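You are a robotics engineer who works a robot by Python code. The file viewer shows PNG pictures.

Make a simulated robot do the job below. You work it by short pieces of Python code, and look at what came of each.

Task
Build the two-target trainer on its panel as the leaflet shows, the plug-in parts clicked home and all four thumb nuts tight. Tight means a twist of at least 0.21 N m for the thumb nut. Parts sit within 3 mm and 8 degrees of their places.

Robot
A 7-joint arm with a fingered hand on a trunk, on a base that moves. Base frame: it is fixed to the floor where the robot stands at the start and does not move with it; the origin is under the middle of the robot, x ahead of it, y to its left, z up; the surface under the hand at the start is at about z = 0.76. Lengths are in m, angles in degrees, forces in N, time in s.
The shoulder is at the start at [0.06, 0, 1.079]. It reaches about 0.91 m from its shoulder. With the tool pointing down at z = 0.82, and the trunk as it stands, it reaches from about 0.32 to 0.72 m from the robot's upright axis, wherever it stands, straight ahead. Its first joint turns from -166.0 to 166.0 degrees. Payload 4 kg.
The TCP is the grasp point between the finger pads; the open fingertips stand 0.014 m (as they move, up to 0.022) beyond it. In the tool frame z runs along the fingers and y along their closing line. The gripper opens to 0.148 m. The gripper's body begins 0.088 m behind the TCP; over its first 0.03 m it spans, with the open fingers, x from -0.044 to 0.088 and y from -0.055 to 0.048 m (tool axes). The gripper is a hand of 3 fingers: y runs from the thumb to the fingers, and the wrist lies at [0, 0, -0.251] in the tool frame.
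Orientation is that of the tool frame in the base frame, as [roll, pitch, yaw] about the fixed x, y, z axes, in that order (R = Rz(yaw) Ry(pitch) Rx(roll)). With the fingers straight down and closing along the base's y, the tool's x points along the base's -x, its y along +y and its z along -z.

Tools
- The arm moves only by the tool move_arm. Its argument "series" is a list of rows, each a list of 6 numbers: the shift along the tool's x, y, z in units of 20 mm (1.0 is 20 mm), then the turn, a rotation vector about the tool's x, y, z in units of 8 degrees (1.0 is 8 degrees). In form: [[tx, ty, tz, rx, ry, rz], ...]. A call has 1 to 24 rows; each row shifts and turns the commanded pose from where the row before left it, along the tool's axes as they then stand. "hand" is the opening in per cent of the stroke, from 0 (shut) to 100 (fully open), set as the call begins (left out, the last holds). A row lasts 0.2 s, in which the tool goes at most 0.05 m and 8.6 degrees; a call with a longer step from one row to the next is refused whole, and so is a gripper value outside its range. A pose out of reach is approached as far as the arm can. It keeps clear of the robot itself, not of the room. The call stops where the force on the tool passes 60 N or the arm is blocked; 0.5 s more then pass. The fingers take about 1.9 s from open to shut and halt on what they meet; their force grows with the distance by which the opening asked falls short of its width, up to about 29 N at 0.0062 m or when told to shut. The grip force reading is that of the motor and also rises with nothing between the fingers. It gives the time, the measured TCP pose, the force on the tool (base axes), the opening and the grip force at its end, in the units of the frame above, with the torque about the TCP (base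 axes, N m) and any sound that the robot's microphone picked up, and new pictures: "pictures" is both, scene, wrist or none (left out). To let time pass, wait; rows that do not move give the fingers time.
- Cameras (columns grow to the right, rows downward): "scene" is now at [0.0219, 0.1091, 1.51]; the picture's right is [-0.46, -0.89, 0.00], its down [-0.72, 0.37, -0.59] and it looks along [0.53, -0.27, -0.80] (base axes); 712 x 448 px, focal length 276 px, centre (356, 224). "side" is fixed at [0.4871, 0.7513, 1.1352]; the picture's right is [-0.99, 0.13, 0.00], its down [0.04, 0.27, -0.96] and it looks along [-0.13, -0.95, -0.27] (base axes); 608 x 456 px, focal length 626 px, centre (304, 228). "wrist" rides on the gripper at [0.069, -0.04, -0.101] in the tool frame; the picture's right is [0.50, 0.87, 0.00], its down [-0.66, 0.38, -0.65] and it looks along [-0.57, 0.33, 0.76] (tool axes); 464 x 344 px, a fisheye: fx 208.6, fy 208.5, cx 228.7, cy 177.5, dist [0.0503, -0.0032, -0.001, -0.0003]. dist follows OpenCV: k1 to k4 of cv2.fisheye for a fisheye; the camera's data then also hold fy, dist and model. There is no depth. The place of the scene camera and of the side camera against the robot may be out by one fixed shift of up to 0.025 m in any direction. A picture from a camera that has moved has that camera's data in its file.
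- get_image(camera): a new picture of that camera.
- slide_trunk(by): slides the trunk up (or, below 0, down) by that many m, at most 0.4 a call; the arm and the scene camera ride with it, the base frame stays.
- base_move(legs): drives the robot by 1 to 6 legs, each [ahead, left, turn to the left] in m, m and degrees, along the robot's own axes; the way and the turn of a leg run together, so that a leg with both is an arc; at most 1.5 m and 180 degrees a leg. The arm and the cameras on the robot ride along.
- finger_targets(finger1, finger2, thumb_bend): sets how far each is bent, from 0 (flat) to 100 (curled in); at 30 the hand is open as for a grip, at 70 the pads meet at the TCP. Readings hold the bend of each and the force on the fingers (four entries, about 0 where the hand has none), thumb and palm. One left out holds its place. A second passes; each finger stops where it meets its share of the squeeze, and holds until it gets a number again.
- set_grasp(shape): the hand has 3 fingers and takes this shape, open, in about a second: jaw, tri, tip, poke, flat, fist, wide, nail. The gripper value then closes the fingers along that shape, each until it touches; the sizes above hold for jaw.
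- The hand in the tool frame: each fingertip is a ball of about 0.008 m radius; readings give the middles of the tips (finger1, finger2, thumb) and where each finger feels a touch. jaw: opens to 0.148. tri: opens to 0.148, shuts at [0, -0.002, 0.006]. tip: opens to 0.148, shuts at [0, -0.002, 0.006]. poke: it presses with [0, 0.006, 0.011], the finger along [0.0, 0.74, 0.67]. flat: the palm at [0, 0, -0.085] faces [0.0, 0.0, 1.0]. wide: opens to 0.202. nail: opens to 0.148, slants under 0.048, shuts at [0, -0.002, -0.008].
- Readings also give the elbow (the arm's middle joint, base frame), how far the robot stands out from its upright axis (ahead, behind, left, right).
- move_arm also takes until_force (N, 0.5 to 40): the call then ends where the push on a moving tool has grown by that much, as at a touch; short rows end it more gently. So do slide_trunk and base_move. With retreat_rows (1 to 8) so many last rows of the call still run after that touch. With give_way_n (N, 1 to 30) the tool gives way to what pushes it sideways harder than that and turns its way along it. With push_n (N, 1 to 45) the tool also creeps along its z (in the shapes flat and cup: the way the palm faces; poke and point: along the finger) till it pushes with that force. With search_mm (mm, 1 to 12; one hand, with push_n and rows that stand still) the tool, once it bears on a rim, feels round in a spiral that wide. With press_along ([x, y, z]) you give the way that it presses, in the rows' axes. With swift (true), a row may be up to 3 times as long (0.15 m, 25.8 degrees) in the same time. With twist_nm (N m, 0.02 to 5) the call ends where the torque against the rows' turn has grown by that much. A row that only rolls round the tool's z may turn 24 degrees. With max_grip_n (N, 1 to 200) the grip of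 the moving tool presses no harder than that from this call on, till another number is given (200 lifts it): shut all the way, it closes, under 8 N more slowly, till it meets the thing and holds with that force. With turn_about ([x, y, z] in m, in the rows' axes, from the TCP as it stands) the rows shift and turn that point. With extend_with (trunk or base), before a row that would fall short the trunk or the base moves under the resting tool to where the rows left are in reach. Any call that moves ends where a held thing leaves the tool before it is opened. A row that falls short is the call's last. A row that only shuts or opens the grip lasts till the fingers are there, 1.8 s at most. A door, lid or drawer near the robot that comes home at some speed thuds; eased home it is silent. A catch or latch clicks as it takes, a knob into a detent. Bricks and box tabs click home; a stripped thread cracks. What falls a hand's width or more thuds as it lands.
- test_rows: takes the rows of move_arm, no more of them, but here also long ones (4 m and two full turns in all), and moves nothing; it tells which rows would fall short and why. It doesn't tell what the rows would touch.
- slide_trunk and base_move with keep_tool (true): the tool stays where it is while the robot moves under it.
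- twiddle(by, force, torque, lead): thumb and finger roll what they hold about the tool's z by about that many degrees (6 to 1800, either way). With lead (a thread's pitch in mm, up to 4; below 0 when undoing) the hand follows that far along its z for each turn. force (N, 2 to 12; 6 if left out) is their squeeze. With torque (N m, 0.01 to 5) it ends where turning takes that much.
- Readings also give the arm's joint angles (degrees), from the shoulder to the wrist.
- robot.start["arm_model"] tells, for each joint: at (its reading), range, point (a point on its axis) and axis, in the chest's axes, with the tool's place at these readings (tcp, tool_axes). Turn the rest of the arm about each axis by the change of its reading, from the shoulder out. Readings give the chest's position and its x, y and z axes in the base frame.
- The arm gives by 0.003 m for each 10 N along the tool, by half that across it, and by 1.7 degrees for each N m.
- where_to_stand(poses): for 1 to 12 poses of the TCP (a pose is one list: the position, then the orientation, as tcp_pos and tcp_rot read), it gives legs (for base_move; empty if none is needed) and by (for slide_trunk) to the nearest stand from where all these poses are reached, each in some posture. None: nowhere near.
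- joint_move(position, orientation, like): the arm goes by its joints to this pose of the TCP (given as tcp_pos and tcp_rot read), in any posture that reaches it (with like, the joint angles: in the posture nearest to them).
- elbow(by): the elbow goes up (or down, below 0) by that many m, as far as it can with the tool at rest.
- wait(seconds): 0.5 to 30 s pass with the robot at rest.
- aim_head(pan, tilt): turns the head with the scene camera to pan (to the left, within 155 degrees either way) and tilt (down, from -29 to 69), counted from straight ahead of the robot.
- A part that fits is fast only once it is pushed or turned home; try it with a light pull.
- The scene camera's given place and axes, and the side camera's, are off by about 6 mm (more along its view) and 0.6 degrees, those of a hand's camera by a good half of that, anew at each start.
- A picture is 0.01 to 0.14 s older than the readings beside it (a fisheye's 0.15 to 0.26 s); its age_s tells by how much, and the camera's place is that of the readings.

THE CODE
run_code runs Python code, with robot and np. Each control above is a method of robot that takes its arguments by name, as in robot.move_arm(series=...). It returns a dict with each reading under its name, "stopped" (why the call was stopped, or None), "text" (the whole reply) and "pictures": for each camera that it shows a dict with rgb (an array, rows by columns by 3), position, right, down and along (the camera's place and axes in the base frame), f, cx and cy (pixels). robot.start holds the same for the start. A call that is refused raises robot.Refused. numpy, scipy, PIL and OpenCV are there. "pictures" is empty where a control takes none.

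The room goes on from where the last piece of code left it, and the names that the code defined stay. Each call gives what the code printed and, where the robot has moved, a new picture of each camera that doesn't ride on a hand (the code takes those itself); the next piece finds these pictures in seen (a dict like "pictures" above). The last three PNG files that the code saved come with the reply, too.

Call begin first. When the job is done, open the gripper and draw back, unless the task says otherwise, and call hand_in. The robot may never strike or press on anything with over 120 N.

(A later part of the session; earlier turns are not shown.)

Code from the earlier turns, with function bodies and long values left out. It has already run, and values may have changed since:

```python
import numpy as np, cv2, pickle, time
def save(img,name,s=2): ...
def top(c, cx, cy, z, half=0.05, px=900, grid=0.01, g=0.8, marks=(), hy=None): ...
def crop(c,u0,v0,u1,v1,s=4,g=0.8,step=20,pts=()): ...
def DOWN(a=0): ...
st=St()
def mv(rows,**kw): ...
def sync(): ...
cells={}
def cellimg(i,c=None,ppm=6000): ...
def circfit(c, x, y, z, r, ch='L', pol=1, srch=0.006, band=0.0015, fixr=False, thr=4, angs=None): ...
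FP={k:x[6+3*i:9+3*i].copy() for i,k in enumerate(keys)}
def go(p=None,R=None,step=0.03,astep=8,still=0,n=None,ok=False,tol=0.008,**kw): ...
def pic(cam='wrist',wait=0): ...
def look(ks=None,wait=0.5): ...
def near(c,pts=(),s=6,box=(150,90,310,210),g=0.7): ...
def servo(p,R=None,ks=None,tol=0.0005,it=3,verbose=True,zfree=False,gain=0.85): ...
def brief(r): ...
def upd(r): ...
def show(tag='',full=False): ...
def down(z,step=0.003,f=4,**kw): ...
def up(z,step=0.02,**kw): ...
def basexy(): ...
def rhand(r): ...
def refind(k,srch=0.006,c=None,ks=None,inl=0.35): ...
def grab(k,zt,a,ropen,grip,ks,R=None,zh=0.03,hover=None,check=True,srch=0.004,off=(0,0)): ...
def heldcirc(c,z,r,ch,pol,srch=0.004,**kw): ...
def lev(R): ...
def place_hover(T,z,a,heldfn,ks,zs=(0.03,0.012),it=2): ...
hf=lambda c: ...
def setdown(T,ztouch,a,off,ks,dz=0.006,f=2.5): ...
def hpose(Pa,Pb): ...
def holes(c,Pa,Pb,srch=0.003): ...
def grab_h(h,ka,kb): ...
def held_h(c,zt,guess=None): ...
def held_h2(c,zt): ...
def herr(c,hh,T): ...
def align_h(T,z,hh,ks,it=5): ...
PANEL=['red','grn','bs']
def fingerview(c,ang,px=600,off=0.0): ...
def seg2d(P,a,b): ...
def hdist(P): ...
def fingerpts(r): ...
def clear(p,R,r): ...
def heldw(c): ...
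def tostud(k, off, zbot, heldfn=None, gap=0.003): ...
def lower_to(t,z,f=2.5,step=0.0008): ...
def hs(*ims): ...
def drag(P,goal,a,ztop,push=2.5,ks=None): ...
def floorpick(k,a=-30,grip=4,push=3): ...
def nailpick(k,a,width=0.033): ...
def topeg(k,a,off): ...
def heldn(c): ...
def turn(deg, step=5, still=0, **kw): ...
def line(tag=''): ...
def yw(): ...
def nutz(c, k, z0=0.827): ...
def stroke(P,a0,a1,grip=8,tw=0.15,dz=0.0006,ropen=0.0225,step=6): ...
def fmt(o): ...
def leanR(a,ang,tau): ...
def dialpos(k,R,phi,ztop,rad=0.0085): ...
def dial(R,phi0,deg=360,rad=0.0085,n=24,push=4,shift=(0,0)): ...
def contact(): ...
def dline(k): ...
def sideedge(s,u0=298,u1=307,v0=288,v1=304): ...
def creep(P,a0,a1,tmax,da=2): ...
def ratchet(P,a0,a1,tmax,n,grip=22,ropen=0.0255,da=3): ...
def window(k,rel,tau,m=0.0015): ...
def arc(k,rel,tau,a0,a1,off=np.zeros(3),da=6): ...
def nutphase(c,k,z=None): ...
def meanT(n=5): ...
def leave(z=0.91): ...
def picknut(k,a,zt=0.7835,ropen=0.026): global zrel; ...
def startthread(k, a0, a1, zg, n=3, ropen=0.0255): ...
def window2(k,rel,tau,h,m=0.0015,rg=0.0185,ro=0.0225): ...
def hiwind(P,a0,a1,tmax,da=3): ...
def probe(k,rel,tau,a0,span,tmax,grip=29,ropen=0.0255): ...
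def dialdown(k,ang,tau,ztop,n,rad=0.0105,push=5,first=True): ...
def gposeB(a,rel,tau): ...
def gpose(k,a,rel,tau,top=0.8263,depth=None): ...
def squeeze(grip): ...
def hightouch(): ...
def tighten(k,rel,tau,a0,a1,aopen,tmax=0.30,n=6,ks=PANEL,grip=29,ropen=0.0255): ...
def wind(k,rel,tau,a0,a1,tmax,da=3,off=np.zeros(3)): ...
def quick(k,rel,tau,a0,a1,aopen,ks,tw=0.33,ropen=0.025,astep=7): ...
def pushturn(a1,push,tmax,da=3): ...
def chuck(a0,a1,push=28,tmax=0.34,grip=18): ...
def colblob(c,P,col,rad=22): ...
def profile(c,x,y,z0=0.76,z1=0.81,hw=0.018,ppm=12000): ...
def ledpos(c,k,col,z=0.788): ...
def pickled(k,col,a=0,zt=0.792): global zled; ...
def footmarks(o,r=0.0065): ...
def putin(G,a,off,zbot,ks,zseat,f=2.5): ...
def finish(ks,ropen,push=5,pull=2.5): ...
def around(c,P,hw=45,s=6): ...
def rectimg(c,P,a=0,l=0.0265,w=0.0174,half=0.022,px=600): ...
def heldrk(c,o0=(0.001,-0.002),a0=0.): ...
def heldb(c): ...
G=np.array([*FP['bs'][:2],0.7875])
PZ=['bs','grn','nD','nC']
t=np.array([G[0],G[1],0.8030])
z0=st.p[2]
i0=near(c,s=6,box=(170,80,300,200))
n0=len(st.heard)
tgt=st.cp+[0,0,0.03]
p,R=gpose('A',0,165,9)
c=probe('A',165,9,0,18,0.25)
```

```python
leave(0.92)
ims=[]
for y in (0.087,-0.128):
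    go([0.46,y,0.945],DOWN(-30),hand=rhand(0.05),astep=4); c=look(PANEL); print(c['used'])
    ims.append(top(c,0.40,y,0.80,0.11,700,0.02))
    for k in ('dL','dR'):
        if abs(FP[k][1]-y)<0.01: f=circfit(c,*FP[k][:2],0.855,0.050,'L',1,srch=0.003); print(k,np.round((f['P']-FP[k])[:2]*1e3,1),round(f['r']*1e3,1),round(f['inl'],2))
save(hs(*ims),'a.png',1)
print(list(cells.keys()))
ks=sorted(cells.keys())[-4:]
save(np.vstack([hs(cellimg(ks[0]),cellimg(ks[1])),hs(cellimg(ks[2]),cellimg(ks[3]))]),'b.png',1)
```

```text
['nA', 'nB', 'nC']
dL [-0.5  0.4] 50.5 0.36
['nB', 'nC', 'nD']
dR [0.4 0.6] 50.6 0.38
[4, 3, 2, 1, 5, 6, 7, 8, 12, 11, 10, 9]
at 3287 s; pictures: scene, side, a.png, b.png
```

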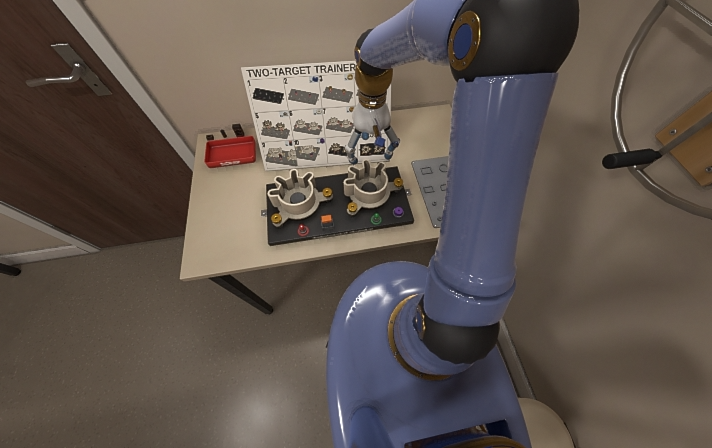

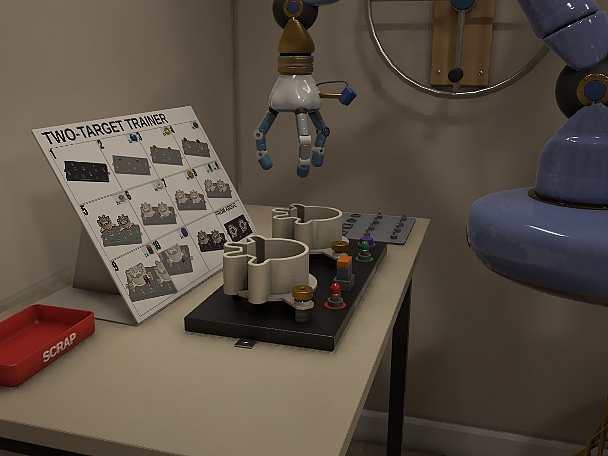

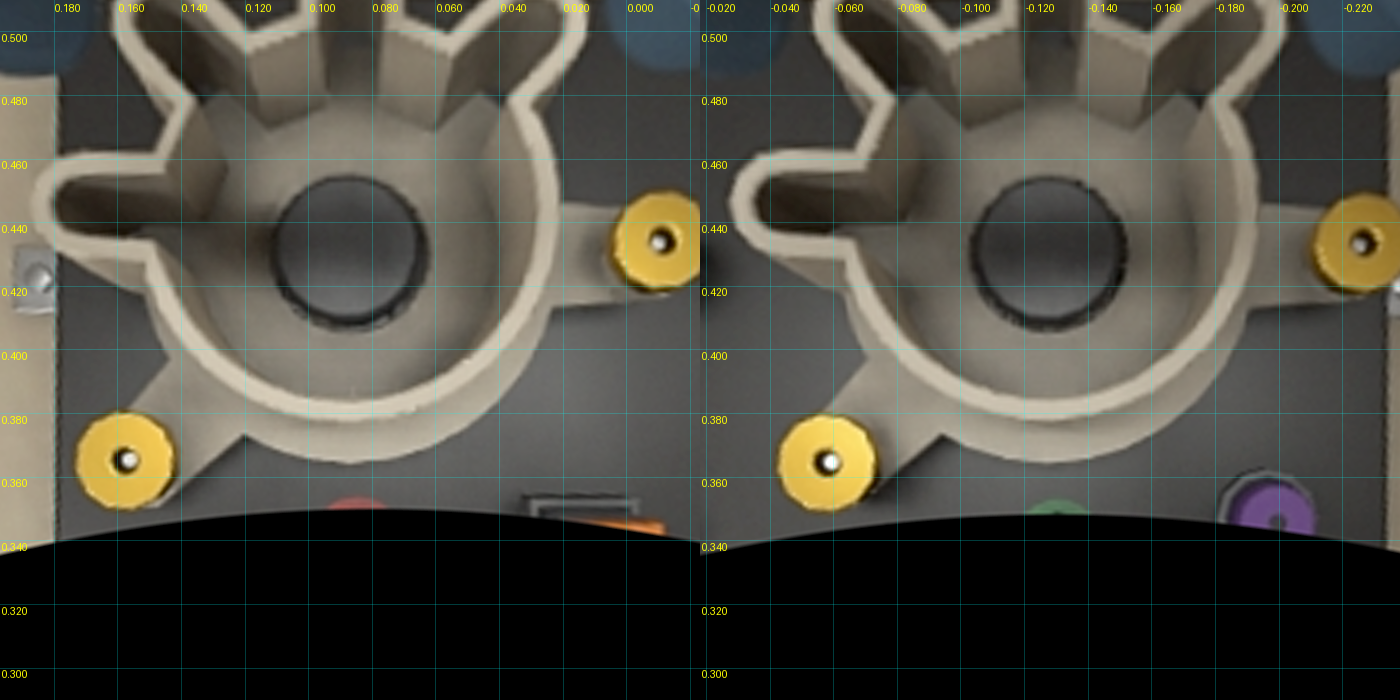

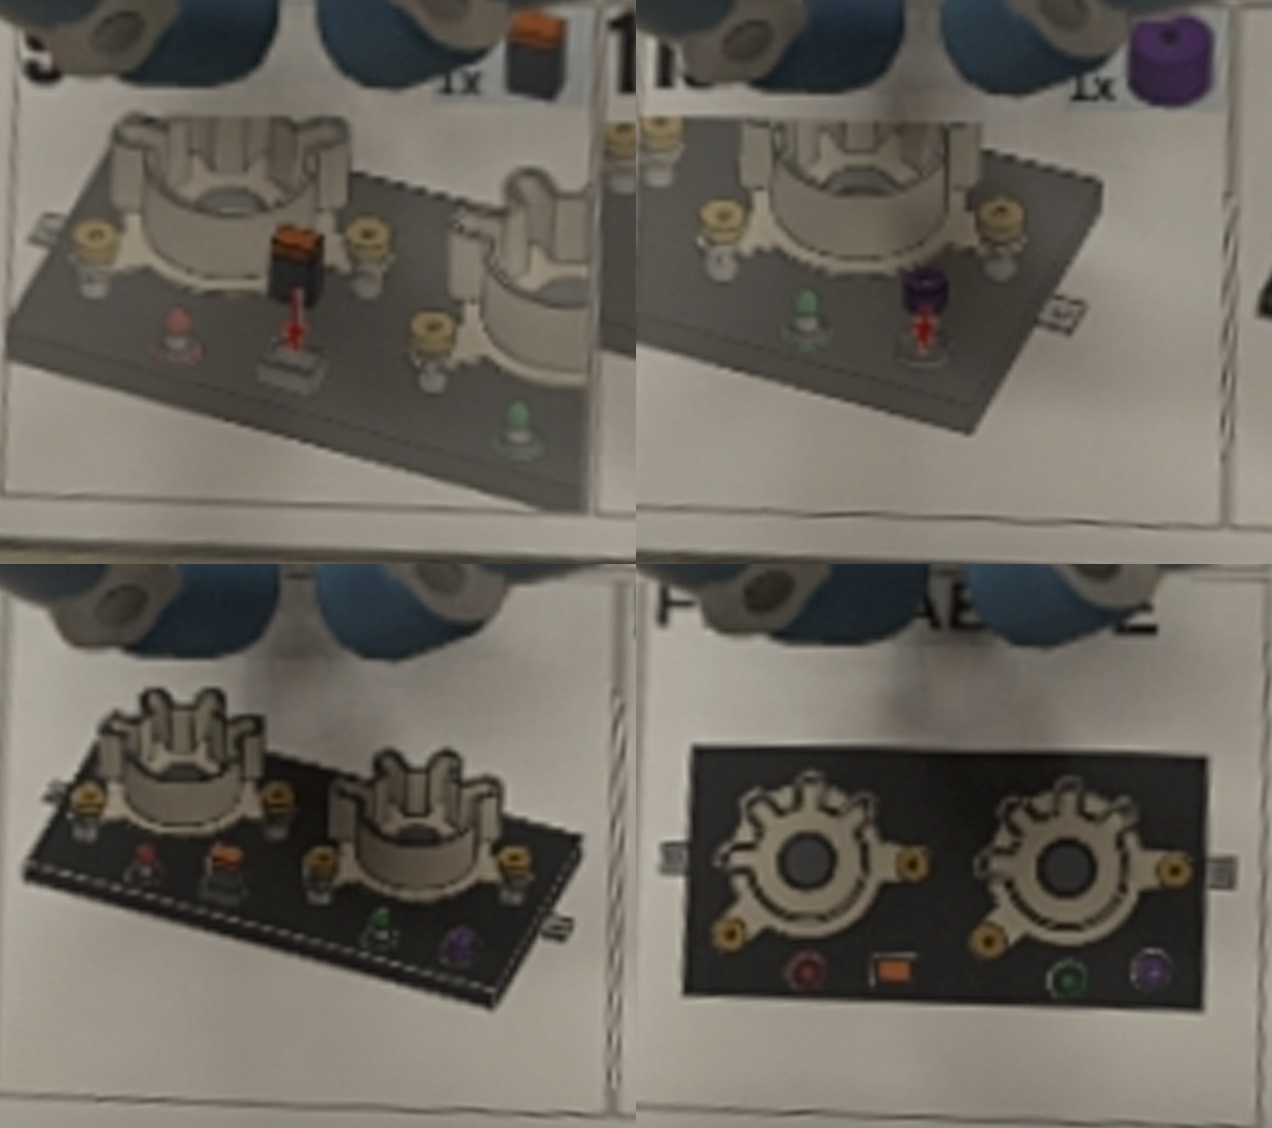

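```python
go([0.37,-0.05,0.97],DOWN(-30),astep=4); c=look(PANEL)
save(c['rgb'],'a.png',2)
mv([[0]*6]*8,hand=100,max_grip_n=200)
go([0.33,-0.24,1.03],DOWN(-30),step=0.02)
upd(robot.wait(seconds=2)); show(full=True); print(st.heard)
s=pic('side'); save(crop(s,180,190,420,360,4,step=0),'b.png',1)
```

```text
t 3296.6 p [ 332.  -239.7 1031.5] yaw -30.2 z [-0.003 -0.005 -1.   ] F [0.3 0.1 0.1] mF [-0.03, -0.01, -0.15] T [ 0.03 -0.02 -0.01] w 0.1468 g 0.1 []
   tips [[0.0711, 0.0406, 0.0063], [-0.0708, 0.0403, 0.0067], [-0.0005, -0.0813, 0.0059]] touch None ff [0.1, 0.0, 0.0, 0.1, 0.0, 0.0] q [22.0, 1.9, 7.7, 118.3, -0.7, 59.9, -73.5]
[(352.8, 'snap'), (2987.7, 'snap'), (3039.7, 'snap'), (3117.2, 'snap'), (3178.3, 'snap'), (3191.7, 'pop'), (3245.7, 'snap')]
at 3297 s; pictures: scene, side, a.png, b.png
```

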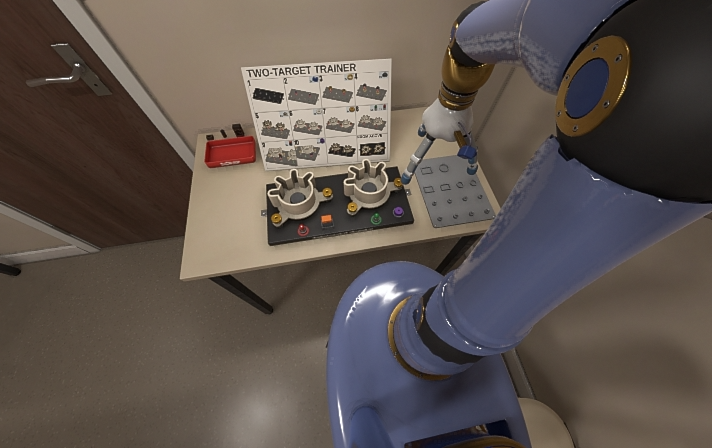

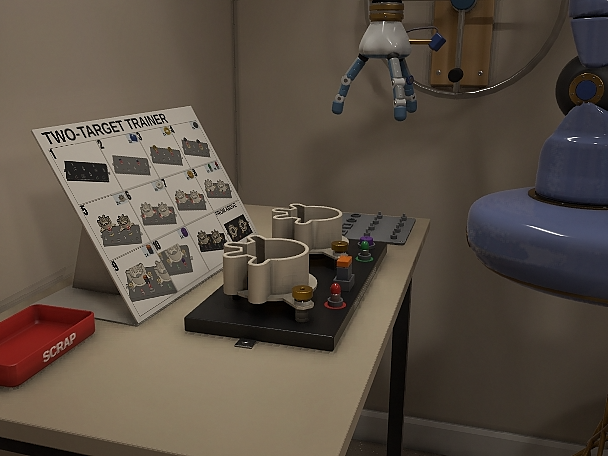

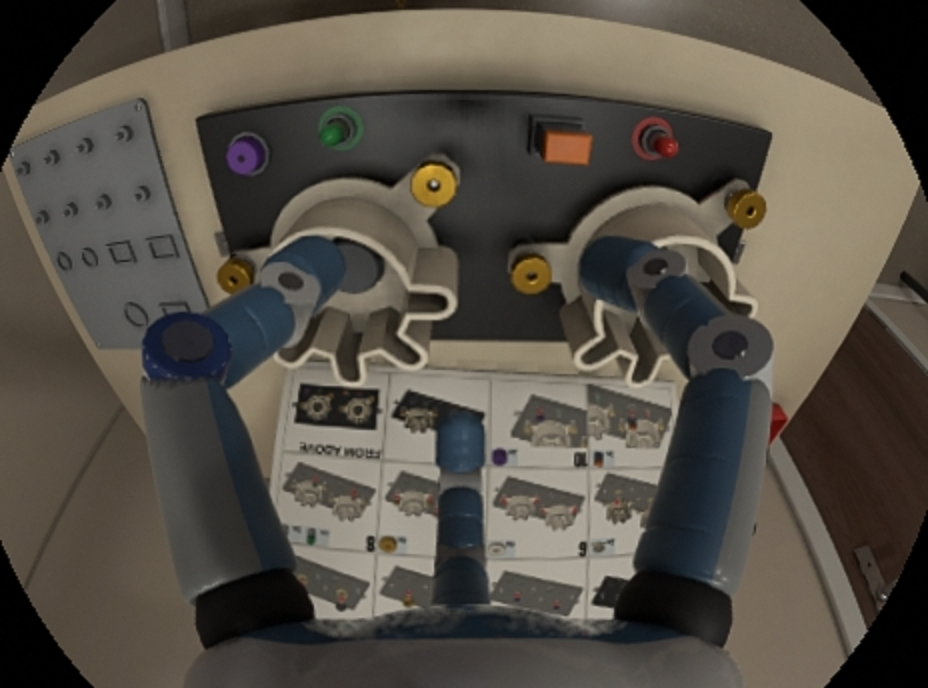

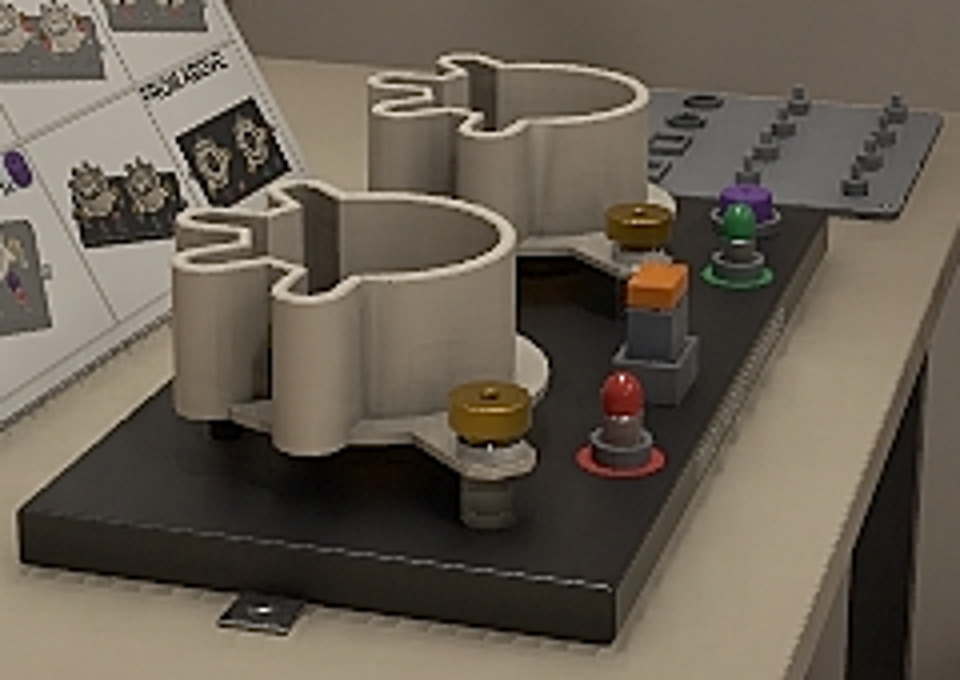

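Request:
hand_in()

```text
Handed in.
```

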